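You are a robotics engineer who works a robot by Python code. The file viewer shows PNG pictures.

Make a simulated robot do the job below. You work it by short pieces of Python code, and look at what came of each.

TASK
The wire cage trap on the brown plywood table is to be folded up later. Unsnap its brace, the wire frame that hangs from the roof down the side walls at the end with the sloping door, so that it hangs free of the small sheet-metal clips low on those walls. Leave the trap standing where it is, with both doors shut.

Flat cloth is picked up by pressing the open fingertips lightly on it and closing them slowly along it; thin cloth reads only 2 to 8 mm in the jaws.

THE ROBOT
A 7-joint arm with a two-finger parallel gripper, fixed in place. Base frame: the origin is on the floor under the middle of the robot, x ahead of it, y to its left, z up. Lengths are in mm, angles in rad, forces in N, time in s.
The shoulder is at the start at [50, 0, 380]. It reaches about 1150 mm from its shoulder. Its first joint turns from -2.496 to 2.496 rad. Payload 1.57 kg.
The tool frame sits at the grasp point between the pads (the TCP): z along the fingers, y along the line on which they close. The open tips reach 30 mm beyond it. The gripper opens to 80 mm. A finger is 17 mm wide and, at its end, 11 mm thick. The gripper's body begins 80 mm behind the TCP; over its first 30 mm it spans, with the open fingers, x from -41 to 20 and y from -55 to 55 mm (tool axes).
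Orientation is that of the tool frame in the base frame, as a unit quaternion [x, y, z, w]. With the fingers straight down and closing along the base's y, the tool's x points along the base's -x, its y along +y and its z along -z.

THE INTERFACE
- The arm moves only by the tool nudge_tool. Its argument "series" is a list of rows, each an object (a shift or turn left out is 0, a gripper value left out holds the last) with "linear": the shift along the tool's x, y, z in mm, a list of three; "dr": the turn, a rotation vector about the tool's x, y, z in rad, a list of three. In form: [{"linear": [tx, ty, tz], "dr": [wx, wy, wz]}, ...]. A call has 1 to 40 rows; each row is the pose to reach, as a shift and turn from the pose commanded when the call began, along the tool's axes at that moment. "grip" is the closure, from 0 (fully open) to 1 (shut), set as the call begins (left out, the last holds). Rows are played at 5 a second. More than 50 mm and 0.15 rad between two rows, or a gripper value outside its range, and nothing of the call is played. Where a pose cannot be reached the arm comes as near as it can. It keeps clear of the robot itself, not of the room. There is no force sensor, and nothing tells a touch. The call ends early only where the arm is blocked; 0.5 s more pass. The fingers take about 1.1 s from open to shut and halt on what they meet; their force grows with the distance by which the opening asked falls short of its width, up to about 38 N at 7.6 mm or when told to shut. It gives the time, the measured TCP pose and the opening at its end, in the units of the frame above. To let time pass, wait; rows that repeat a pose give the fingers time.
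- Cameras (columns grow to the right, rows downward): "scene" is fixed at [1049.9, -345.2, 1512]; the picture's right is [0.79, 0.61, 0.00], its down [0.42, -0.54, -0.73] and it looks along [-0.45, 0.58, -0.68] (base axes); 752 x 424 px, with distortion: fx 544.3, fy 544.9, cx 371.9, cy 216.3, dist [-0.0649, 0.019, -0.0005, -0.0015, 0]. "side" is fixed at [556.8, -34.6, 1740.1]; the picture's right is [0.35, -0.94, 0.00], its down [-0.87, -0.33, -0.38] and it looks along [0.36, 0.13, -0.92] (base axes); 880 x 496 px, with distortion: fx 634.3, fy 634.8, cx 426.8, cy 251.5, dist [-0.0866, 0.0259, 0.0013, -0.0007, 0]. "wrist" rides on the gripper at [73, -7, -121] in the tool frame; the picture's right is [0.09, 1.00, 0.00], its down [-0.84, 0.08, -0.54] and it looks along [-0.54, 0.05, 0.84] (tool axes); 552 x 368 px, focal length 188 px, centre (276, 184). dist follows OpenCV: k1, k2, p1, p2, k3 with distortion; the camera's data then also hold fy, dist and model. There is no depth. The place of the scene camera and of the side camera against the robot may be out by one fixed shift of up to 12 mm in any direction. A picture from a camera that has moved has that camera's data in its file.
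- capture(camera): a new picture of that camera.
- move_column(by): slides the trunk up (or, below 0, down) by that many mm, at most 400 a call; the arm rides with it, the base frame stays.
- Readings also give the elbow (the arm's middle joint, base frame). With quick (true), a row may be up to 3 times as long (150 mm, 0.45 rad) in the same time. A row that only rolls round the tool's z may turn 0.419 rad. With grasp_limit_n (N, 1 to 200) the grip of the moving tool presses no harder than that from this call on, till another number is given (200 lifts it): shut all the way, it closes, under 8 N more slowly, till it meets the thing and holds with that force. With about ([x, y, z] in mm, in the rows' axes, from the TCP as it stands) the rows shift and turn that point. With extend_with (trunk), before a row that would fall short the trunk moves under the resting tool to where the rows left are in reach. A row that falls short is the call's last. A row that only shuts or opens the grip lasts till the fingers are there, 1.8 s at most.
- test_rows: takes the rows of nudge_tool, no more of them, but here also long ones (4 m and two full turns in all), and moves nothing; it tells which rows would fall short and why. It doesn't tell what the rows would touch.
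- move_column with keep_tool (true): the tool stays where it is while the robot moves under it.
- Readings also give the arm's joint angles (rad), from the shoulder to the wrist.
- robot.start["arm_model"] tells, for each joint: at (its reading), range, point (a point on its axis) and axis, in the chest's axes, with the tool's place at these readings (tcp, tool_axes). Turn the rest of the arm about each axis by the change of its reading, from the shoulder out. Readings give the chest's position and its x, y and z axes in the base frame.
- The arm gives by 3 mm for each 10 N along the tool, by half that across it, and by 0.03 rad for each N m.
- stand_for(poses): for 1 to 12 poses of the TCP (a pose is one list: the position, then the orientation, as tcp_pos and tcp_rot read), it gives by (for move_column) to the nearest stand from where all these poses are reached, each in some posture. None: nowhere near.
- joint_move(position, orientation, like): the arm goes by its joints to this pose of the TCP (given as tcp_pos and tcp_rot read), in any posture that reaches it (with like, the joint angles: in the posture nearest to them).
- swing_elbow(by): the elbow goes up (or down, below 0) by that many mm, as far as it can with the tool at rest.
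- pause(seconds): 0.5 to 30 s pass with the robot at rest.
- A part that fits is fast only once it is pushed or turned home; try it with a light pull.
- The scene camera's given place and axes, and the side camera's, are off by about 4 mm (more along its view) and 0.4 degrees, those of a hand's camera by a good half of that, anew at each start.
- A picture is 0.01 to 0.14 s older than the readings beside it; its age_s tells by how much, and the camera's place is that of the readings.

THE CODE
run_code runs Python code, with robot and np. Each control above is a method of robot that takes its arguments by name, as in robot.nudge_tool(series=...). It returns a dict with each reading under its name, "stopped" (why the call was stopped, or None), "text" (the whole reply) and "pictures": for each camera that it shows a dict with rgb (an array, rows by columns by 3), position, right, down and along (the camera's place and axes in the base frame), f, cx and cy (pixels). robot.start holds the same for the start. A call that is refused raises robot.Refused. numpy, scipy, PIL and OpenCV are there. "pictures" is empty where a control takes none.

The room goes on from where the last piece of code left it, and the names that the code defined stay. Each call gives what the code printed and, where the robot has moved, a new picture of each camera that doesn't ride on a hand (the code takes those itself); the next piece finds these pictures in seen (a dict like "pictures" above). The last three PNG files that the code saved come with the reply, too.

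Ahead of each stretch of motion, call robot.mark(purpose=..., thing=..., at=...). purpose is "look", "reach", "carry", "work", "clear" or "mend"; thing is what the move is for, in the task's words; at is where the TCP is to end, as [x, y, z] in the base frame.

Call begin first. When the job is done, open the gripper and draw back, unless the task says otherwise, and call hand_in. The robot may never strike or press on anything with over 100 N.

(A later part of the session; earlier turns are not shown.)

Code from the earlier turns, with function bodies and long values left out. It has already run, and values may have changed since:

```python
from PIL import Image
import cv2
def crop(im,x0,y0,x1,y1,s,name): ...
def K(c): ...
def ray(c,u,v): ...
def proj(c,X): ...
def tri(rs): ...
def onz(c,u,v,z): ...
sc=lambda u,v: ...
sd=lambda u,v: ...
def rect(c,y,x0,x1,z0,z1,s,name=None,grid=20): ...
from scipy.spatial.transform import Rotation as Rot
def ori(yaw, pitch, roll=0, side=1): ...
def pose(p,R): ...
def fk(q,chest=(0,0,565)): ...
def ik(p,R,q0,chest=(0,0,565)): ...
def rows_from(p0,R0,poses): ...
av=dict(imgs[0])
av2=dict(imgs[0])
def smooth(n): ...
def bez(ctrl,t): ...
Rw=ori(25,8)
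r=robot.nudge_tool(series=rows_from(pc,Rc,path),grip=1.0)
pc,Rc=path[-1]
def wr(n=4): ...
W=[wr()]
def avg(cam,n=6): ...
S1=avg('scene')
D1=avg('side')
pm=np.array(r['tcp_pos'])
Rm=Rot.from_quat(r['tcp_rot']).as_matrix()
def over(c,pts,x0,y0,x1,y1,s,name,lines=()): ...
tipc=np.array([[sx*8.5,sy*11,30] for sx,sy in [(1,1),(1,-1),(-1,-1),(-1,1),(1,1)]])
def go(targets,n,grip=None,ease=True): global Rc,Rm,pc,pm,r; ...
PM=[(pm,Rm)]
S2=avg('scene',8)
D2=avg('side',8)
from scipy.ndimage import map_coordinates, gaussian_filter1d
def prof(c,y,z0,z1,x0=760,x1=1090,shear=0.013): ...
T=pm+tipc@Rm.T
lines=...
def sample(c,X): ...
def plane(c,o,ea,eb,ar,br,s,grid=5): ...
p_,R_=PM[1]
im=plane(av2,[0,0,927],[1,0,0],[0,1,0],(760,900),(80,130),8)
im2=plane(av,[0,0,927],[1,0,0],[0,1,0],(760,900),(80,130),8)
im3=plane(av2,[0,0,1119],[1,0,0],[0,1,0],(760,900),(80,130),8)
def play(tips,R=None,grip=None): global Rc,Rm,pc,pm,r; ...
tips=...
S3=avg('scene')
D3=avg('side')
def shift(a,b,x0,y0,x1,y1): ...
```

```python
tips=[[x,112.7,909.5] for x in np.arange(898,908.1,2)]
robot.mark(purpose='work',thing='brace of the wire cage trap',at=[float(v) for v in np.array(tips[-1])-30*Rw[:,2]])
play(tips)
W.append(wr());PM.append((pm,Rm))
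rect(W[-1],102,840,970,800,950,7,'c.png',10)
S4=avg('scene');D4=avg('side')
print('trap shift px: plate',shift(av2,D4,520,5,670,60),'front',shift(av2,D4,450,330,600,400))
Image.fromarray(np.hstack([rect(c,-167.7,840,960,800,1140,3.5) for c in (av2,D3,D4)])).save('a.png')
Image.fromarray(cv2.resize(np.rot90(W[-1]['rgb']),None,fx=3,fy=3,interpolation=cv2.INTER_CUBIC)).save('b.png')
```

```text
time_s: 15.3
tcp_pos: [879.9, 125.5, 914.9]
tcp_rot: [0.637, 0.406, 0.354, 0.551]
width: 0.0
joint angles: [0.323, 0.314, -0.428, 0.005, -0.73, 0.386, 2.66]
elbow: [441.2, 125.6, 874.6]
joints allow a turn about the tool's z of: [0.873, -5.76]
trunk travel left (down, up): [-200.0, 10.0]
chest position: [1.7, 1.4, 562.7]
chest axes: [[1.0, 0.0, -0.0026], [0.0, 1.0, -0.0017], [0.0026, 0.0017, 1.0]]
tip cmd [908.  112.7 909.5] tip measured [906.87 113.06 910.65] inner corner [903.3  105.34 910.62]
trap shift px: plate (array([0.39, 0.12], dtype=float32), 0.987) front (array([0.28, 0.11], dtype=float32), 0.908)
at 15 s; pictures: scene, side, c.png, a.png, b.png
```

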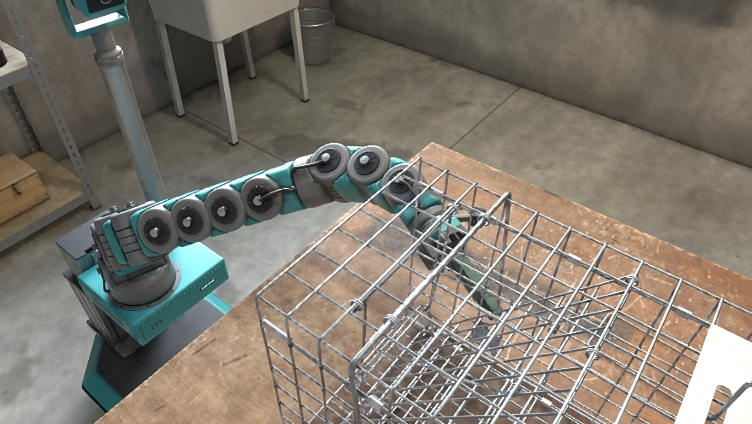

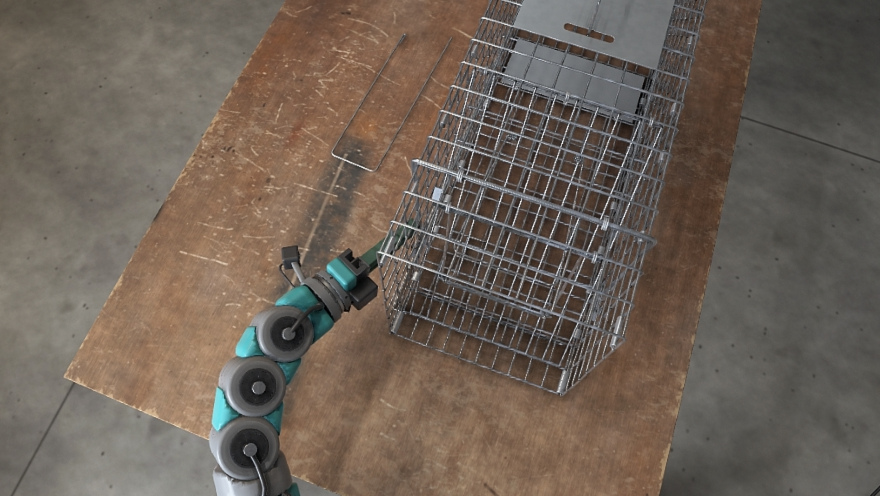

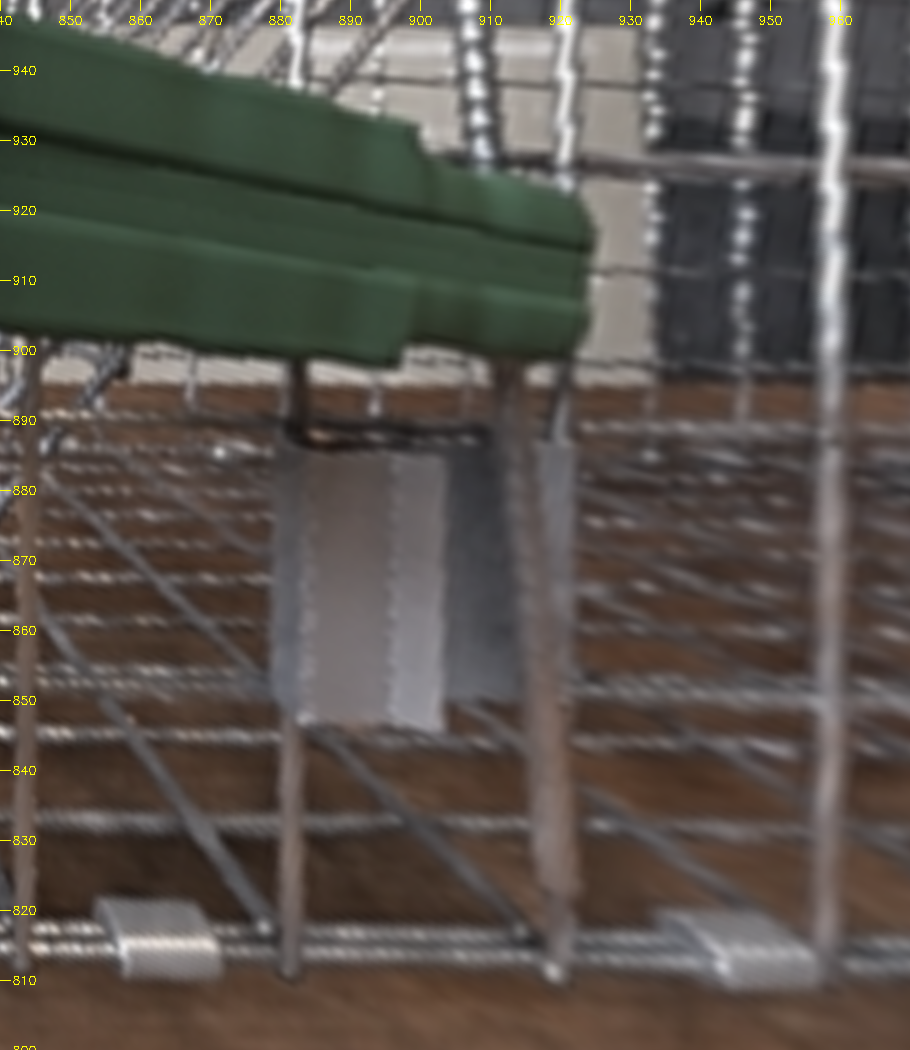

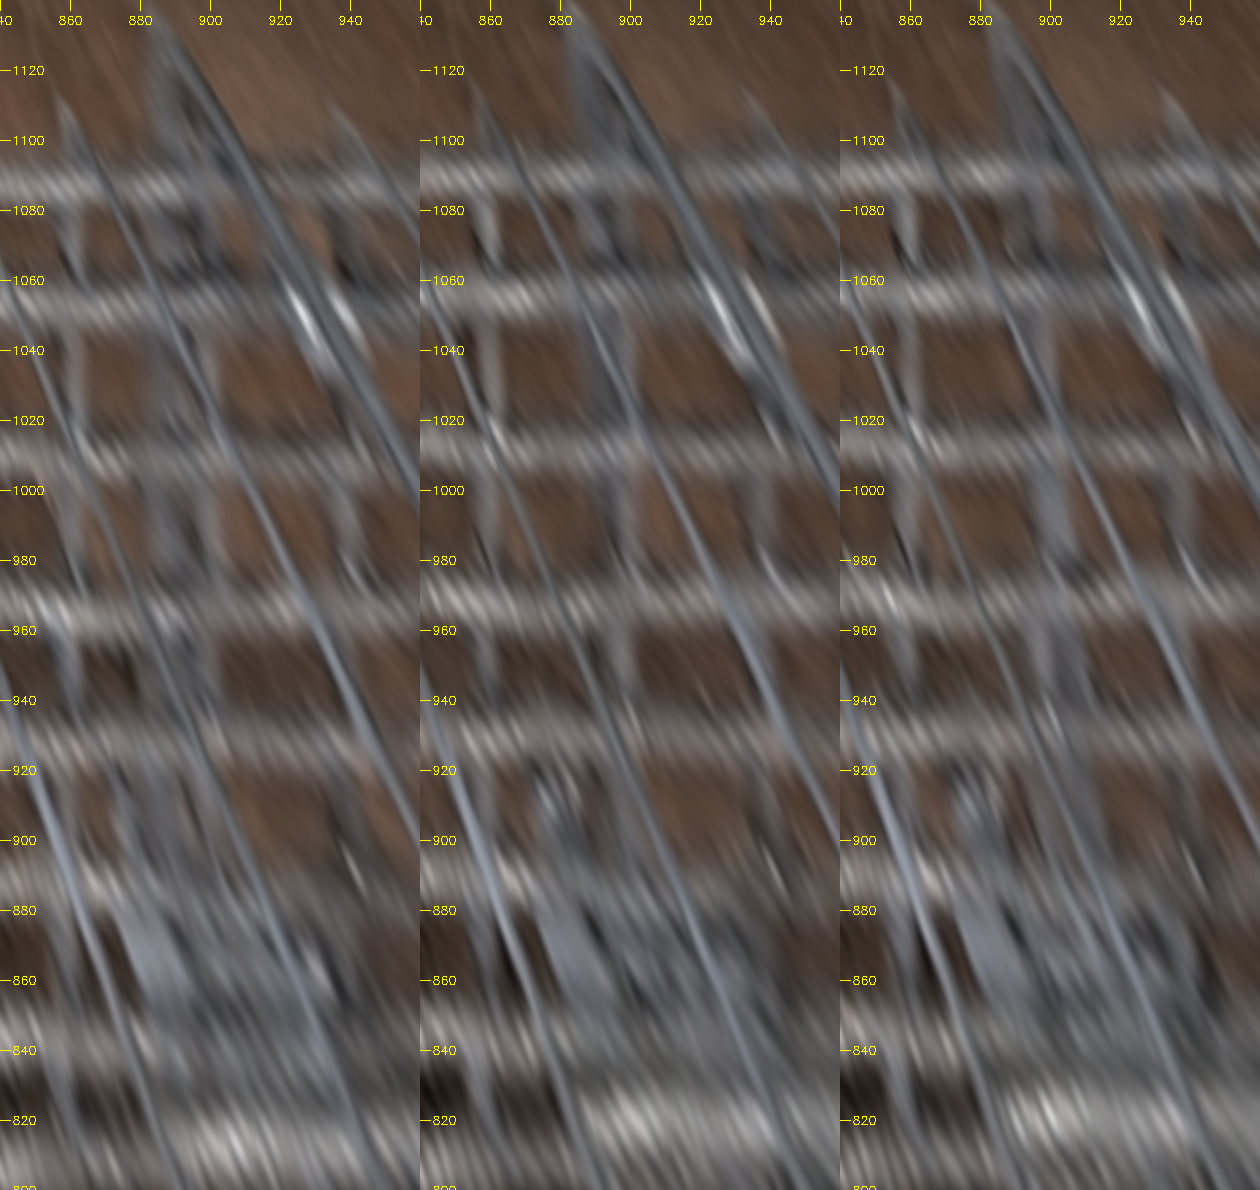

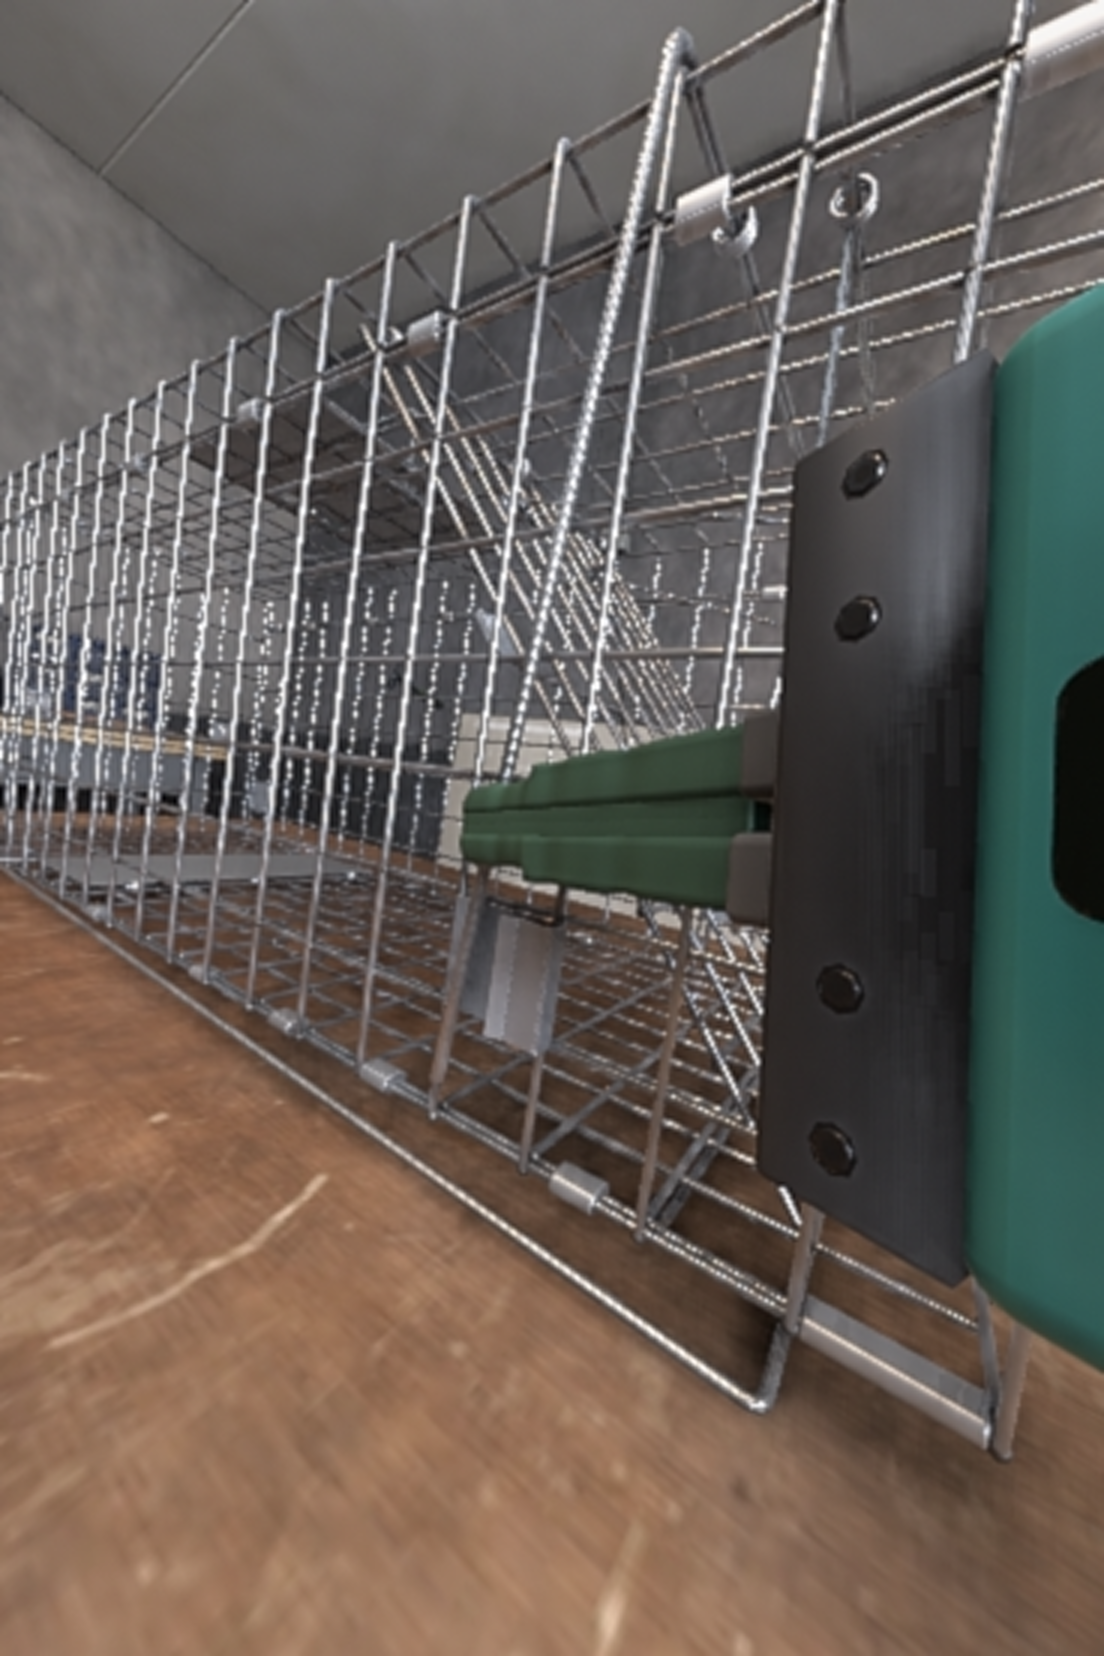

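```python
tips=[[x,112.9,909.5] for x in np.arange(906,887.9,-2)]+[[885,113.8,909.7],[880,116,910.5],[873,120,912],[865,125,914],[859,129,915.5],[856,131,916]]
robot.mark(purpose='clear',thing='brace of the wire cage trap',at=[float(v) for v in np.array(tips[-1])-30*Rw[:,2]])
play(tips)
W.append(wr());PM.append((pm,Rm))
Image.fromarray(np.hstack([rect(W[1],102,860,940,800,950,7,None,10),rect(W[-1],102,860,940,800,950,7,None,10)])).save('c.png')
S5=avg('scene');D5=avg('side')
print('trap shift px: plate',shift(av2,D5,520,5,670,60),'front',shift(av2,D5,450,330,600,400))
Image.fromarray(np.hstack([rect(c,-167.7,840,960,800,1140,3.5) for c in (av2,D4,D5)])).save('a.png')
rect(W[-1],102,780,1060,780,1140,3.5,'b.png')
```

```text
time_s: 18.9
tcp_pos: [826.1, 144.9, 923.3]
tcp_rot: [0.637, 0.406, 0.354, 0.551]
width: 0.0
joint angles: [0.463, 0.209, -0.52, 0.061, -0.456, 0.361, 2.773]
elbow: [381.8, 153.4, 909.4]
joints allow a turn about the tool's z of: [0.873, -5.934]
trunk travel left (down, up): [-200.0, 10.0]
chest position: [0.9, 2.1, 563.3]
chest axes: [[1.0, 0.0, -0.0021], [0.0, 1.0, -0.0019], [0.0021, 0.0019, 1.0]]
tip cmd [856. 131. 916.] tip measured [853.07 132.46 919.05] inner corner [849.5  124.74 919.02]
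trap shift px: plate (array([0.41, 0.11], dtype=float32), 0.988) front (array([0.26, 0.07], dtype=float32), 0.942)
at 19 s; pictures: scene, side, c.png, a.png, b.png
```

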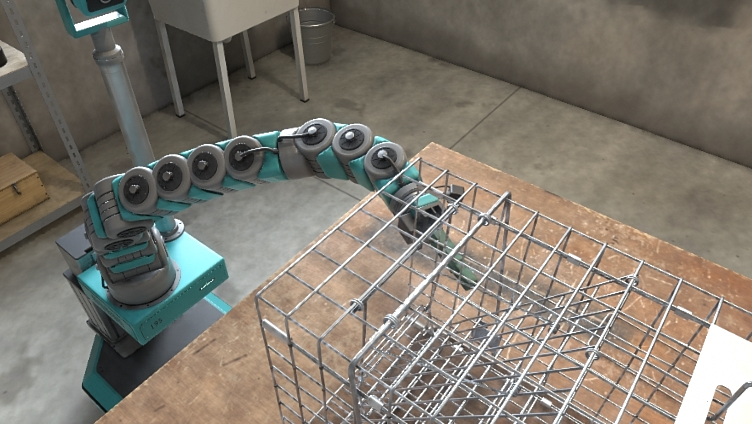

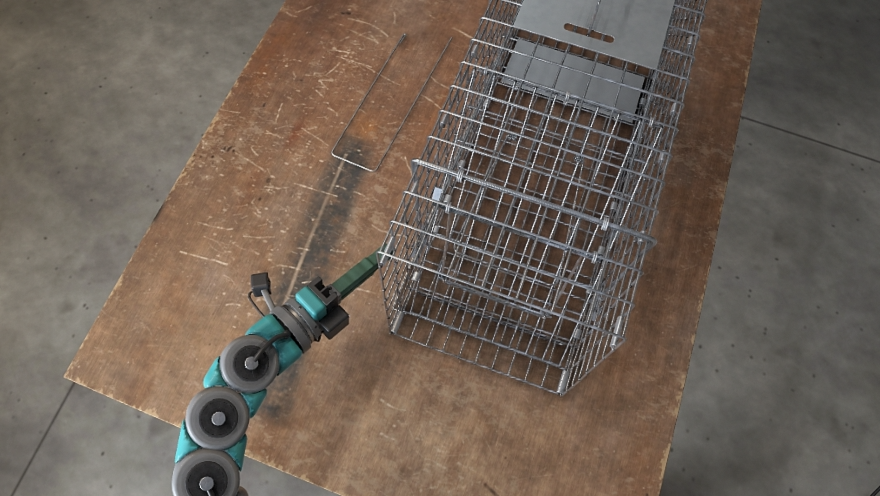

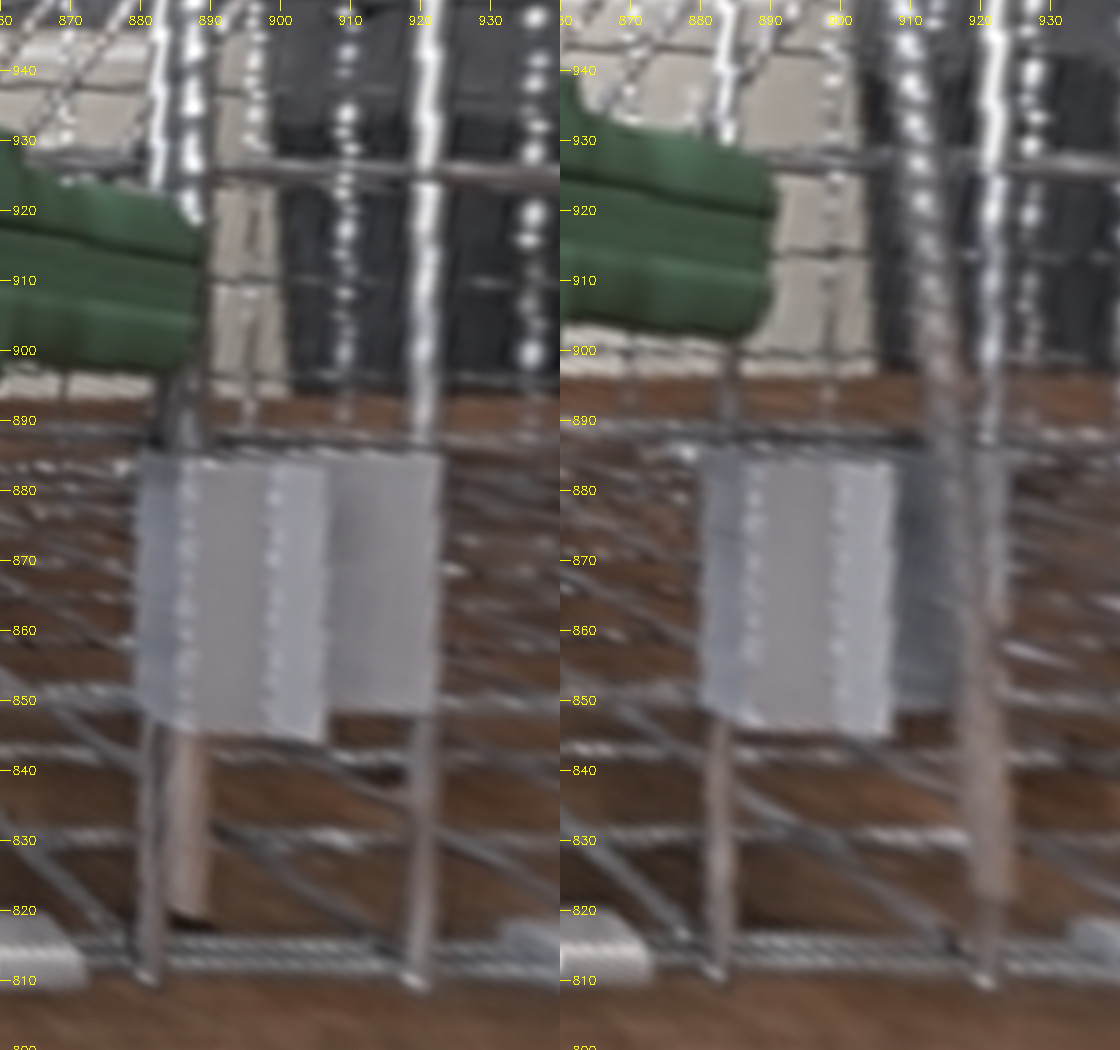

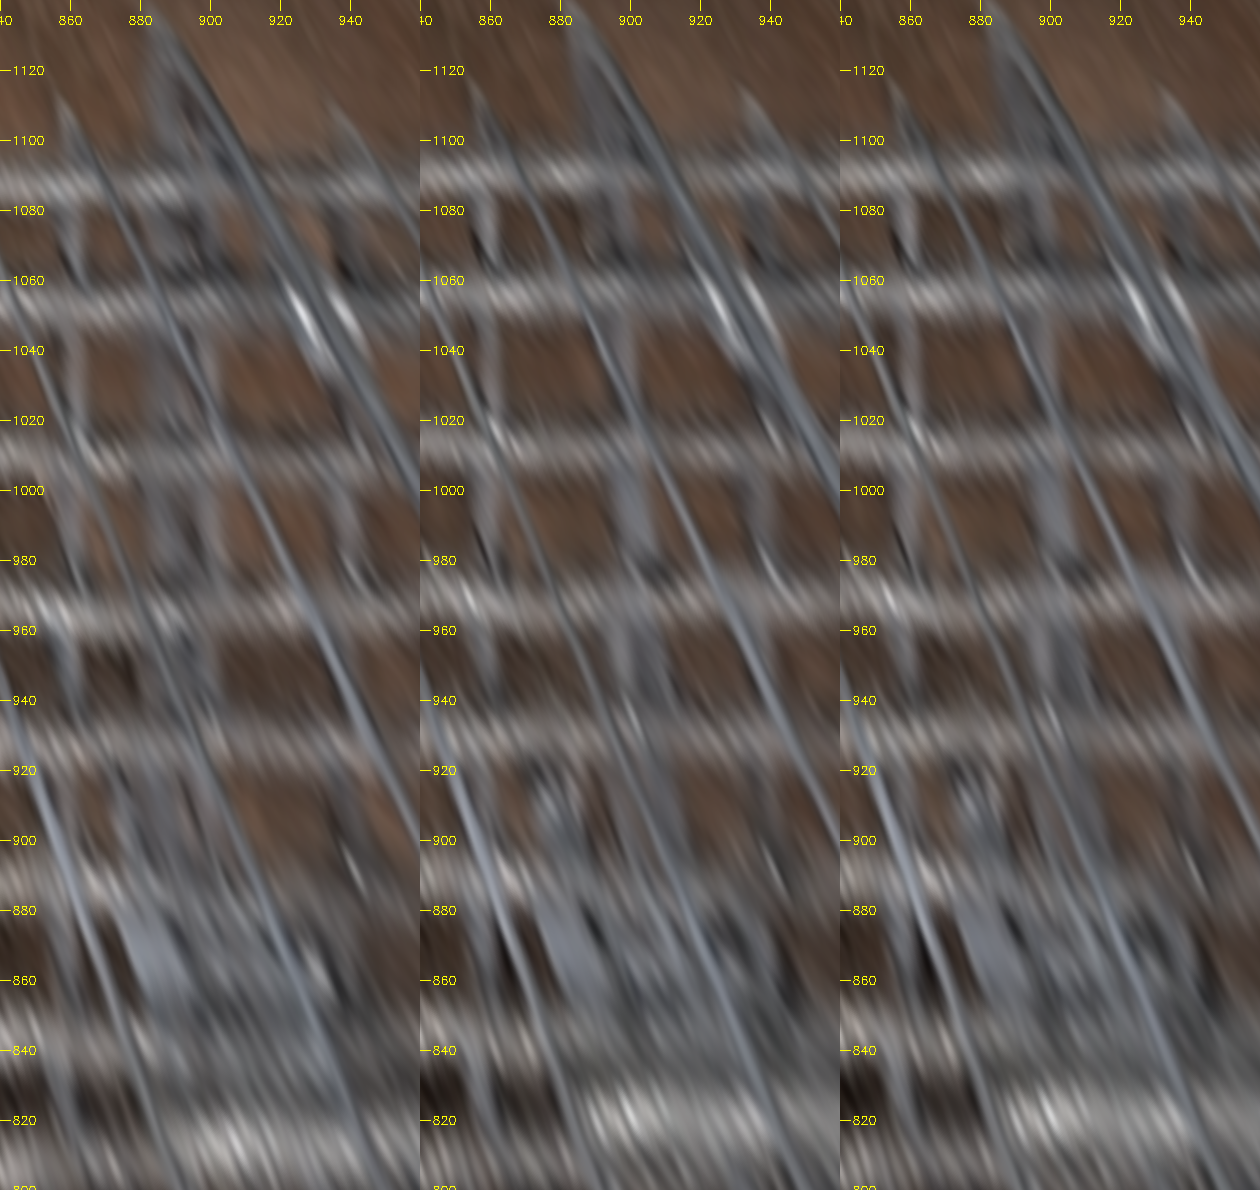

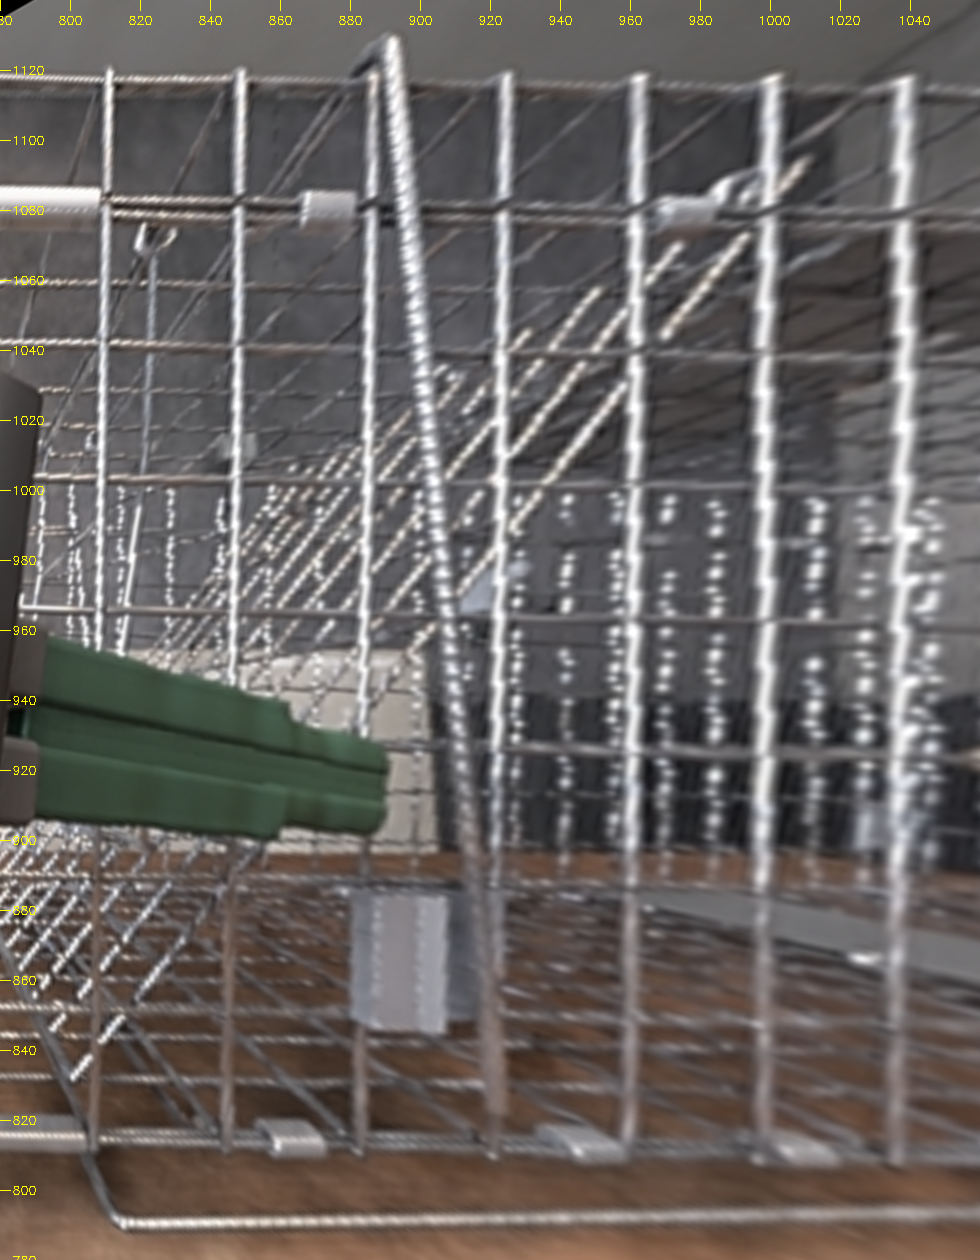

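```python
ctrl=[np.array([856,131,916.]),np.array([875,119,917.]),np.array([888,112.9,918.]),np.array([903,112.9,918.])]
tips=[bez(ctrl,t) for t in [0.1,0.25,0.43,0.61,0.77,0.9,1.0]]+[[x,112.9,918] for x in np.arange(905.5,923.1,2.5)]
robot.mark(purpose='work',thing='brace of the wire cage trap',at=[float(v) for v in np.array(tips[-1])-30*Rw[:,2]])
play(tips)
W.append(wr());PM.append((pm,Rm))
rect(W[-1],102,850,980,800,950,7,'c.png',10)
S6=avg('scene');D6=avg('side')
print('trap shift px: plate',shift(av2,D6,520,5,670,60),'front',shift(av2,D6,450,330,600,400))
```

```text
time_s: 22.3
tcp_pos: [893.8, 125.5, 924.3]
tcp_rot: [0.637, 0.406, 0.354, 0.551]
width: 0.0
joint angles: [0.201, 0.347, -0.358, -0.016, -0.815, 0.391, 2.585]
elbow: [459.7, 135.0, 873.7]
joints allow a turn about the tool's z of: [0.873, -5.76]
trunk travel left (down, up): [-200.0, 10.0]
chest position: [1.3, 2.1, 563.2]
chest axes: [[1.0, 0.0, -0.0028], [0.0, 1.0, -0.0019], [0.0028, 0.0019, 1.0]]
tip cmd [923.  112.9 918. ] tip measured [920.77 113.06 920.05] inner corner [917.2  105.34 920.02]
trap shift px: plate (array([1.05, 0.32], dtype=float32), 0.973) front (array([0.55, 0.25], dtype=float32), 0.853)
at 22 s; pictures: scene, side, c.png
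```

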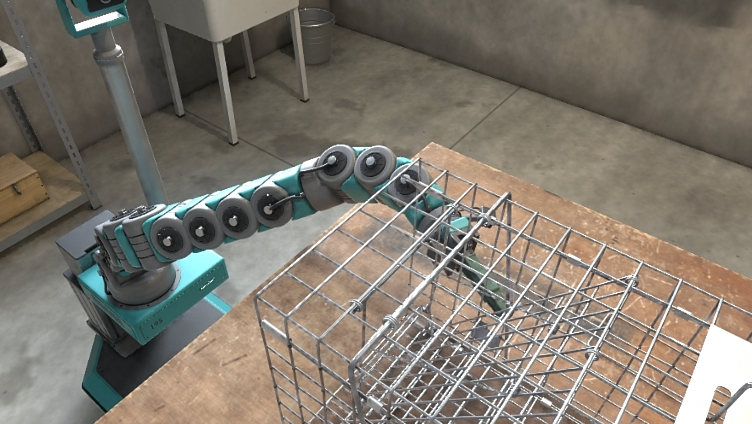

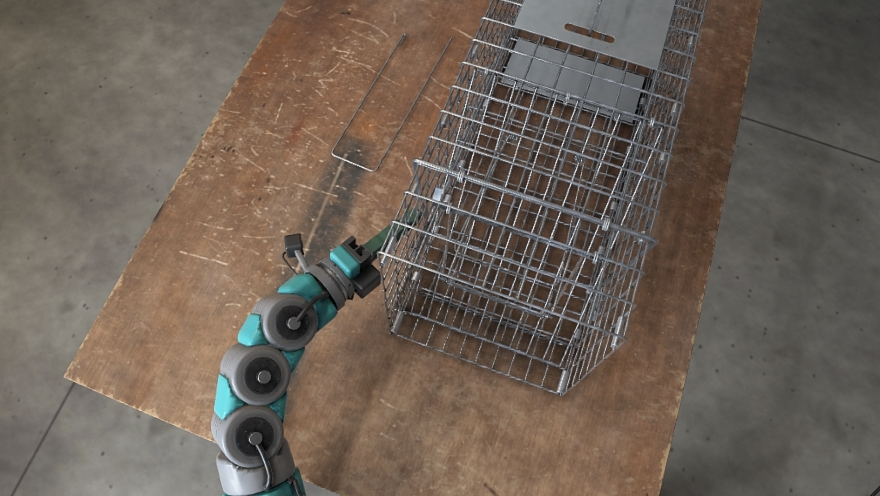

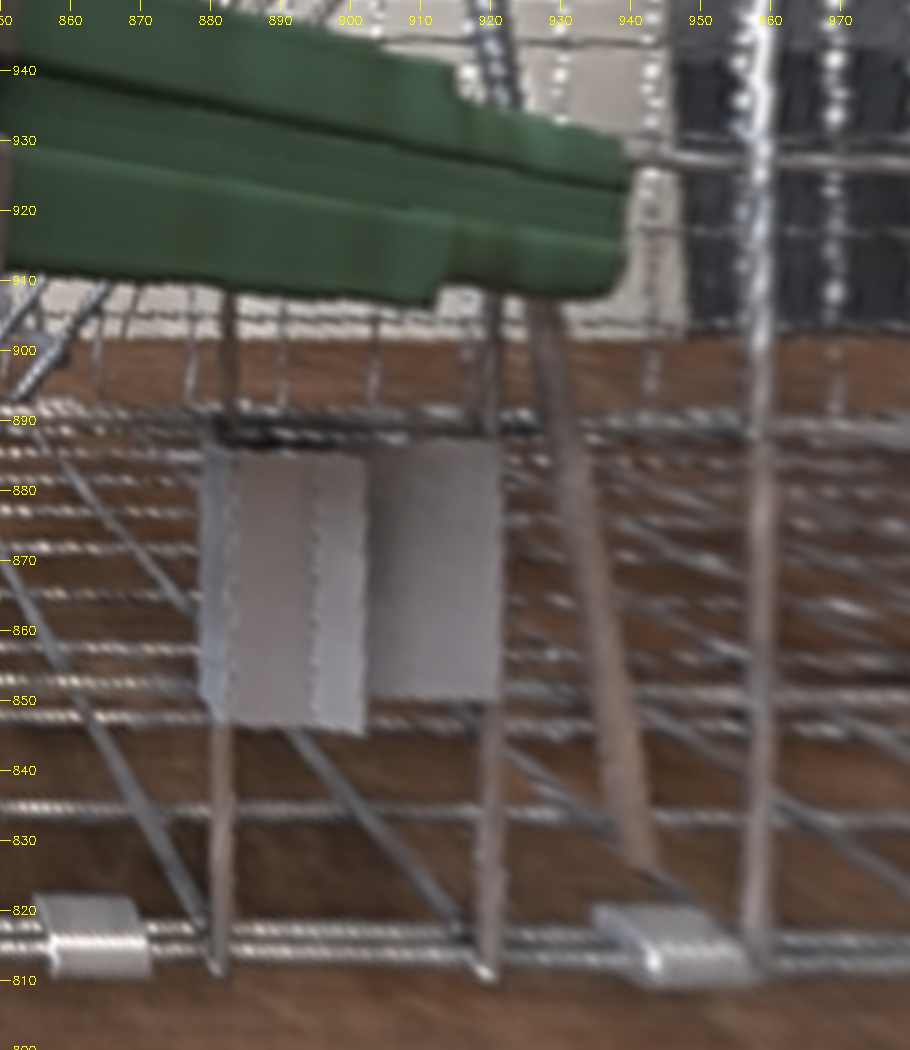

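```python
tips=[[x,113.0,918] for x in np.arange(921,910.9,-2)]+[[908,113.5,918],[904,115,918.5],[898,118,919.5],[890,123,921],[880,130,923]]
pend=np.array([745,205,955.])-30*Rw[:,2]
robot.mark(purpose='clear',thing='brace of the wire cage trap',at=[float(v) for v in pend])
play(tips)
Wa=wr(1)
t0=np.array(tips[-1],float)
play([t0+(np.array([745,205,955.])-t0)*t for t in [0.09,0.2,0.33,0.47,0.61,0.74,0.85,0.93,0.98,1.0]],grip=0.0)
W.append(wr());PM.append((pm,Rm))
Image.fromarray(np.hstack([rect(Wa,102,860,970,800,950,6,None,10),rect(W[-1],102,860,970,800,950,6,None,10)])).save('c.png')
S7=avg('scene');D7=avg('side')
print('trap shift px: plate',shift(av2,D7,520,5,670,60),'front',shift(av2,D7,450,330,600,400))
Image.fromarray(np.hstack([rect(c,-167.7,840,980,800,1140,3.2) for c in (av2,D6,D7)])).save('a.png')
Image.fromarray(cv2.resize(np.rot90(W[-1]['rgb']),None,fx=3,fy=3,interpolation=cv2.INTER_CUBIC)).save('b.png')
```

```text
time_s: 25.0
tcp_pos: [850.6, 141.9, 929.7]
tcp_rot: [0.637, 0.406, 0.354, 0.551]
width: 0.0
joint angles: [0.426, 0.328, -0.501, -0.052, -0.712, 0.44, 2.597]
elbow: [433.1, 129.4, 871.0]
joints allow a turn about the tool's z of: [1.047, -5.934]
trunk travel left (down, up): [-200.0, 10.0]
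chest position: [1.8, 1.7, 565.3]
chest axes: [[1.0, 0.0001, -0.0026], [-0.0001, 1.0, -0.0017], [0.0026, 0.0017, 1.0]]
tip cmd [880. 130. 923.] tip measured [877.57 129.46 925.45] inner corner [874.   121.74 925.42]
time_s: 27.8
tcp_pos: [715.1, 216.8, 961.2]
tcp_rot: [0.636, 0.407, 0.353, 0.553]
width: 79.9
joint angles: [0.958, 0.063, -0.632, -0.096, 0.129, 0.483, 2.763]
elbow: [311.4, 171.5, 927.7]
joints allow a turn about the tool's z of: [0.175, -5.934]
trunk travel left (down, up): [-200.0, 10.0]
chest position: [1.3, 1.2, 562.8]
chest axes: [[1.0, 0.0001, -0.0016], [-0.0001, 1.0, -0.0021], [0.0016, 0.0021, 1.0]]
tip cmd [745. 205. 955.] tip measured [742.06 204.32 957.01] inner corner [738.49 196.61 957.02]
trap shift px: plate (array([1.06, 0.34], dtype=float32), 0.97) front (array([0.54, 0.23], dtype=float32), 0.924)
at 28 s; pictures: scene, side, c.png, a.png, b.png
```

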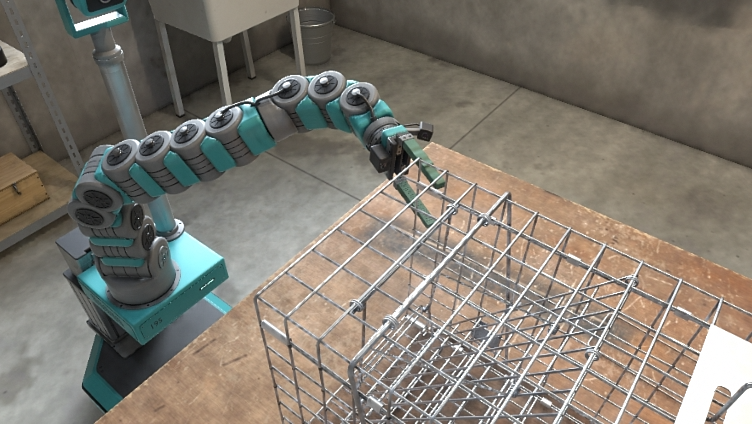

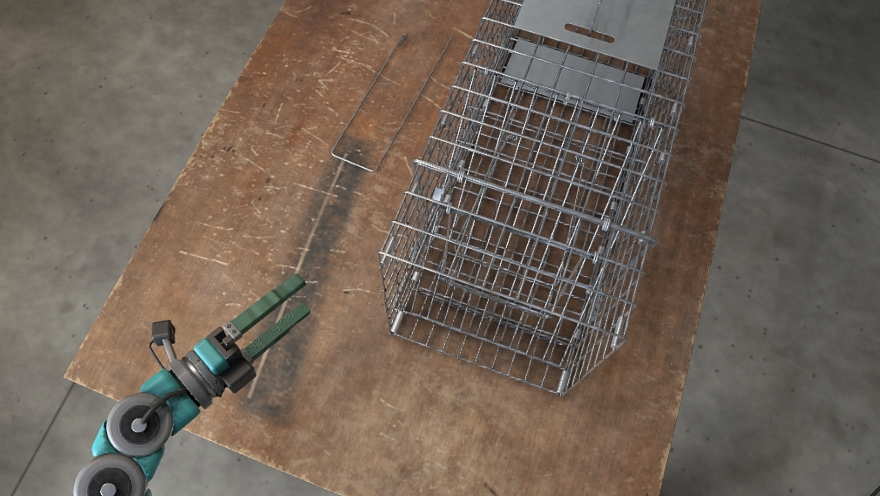

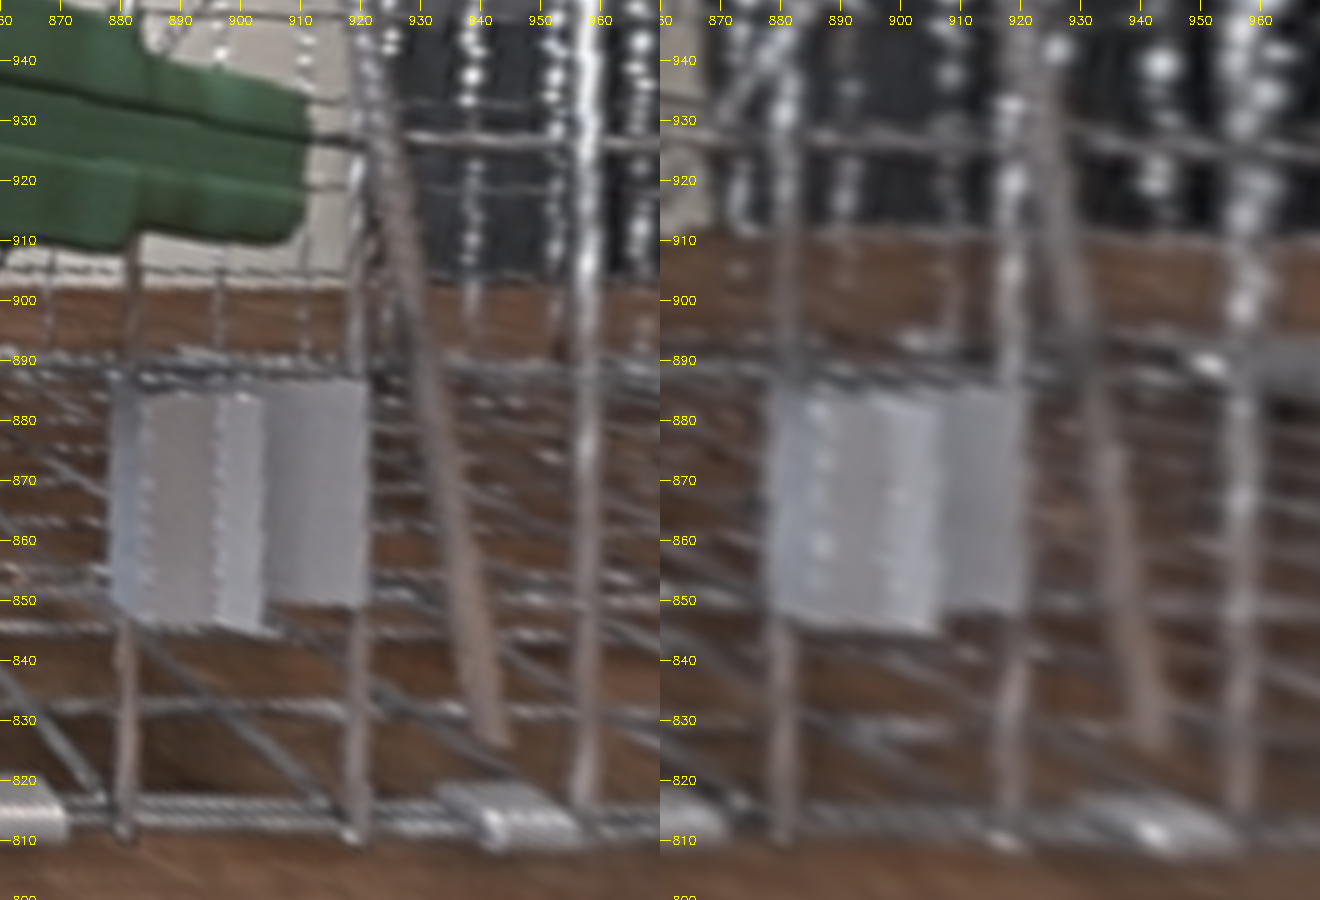

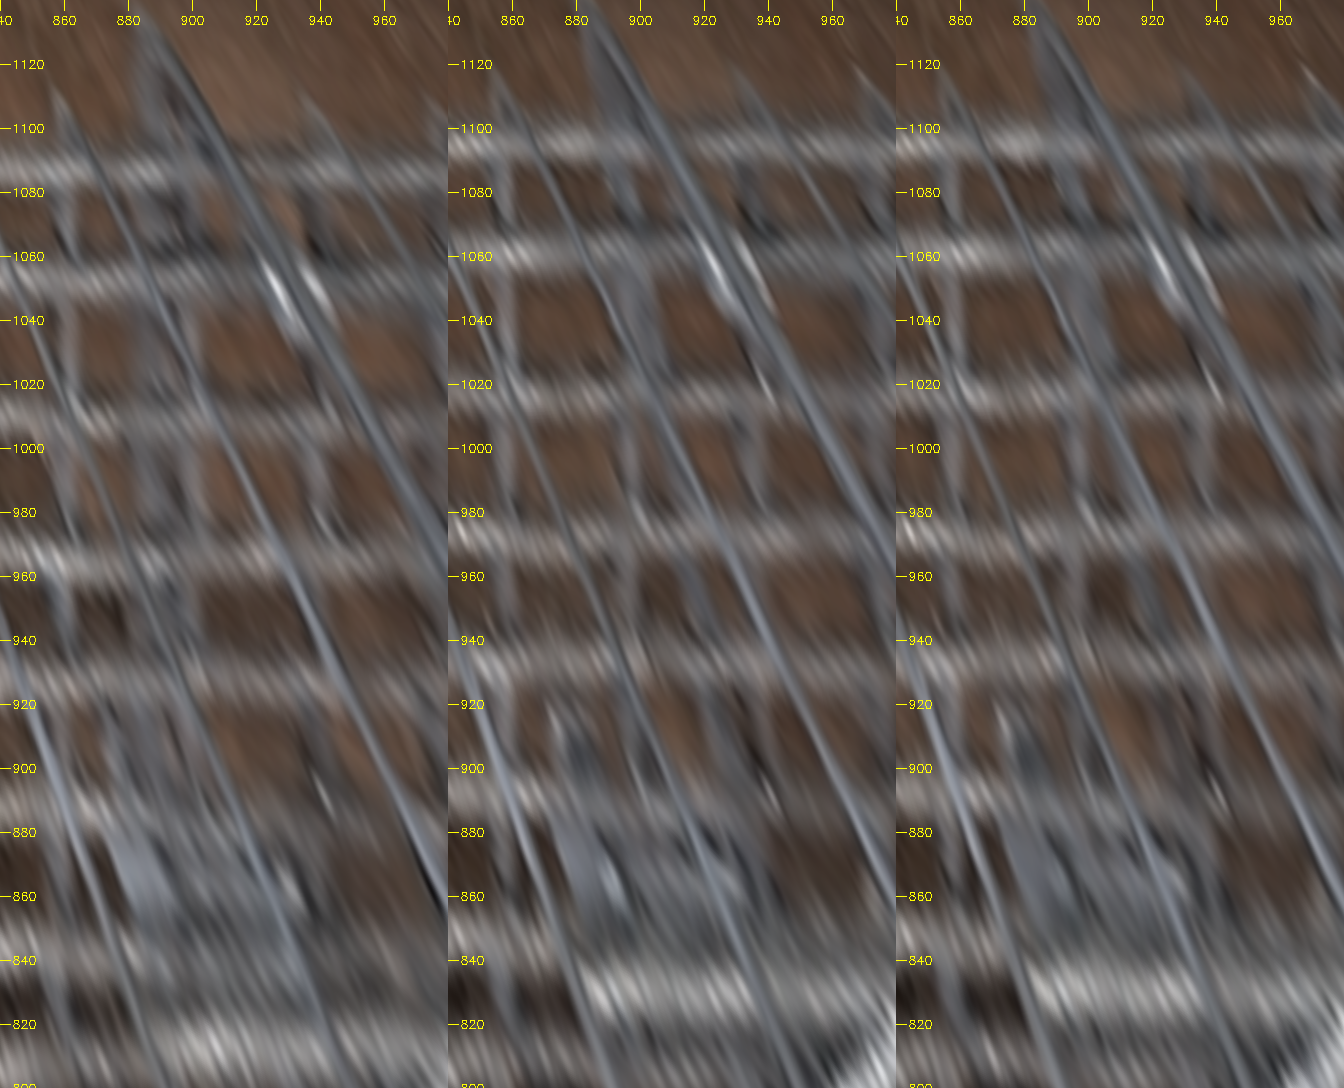

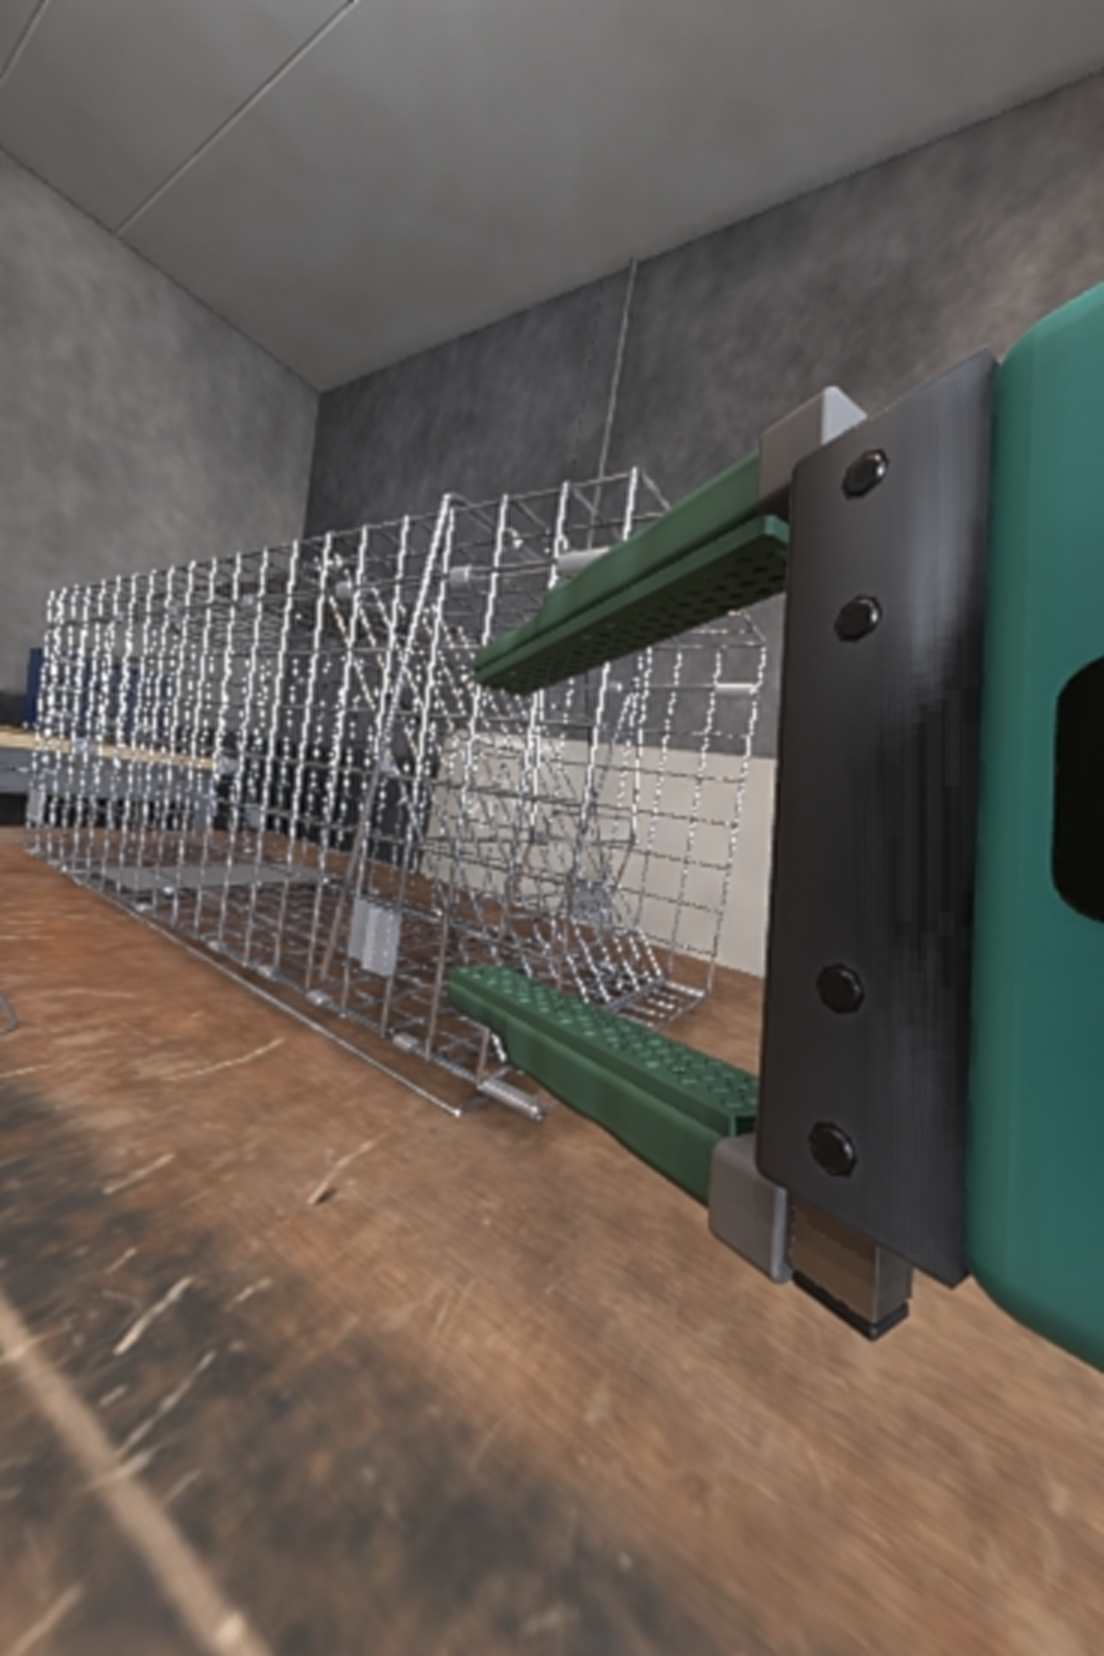

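Request:
hand_in()

```text
Handed in.
```

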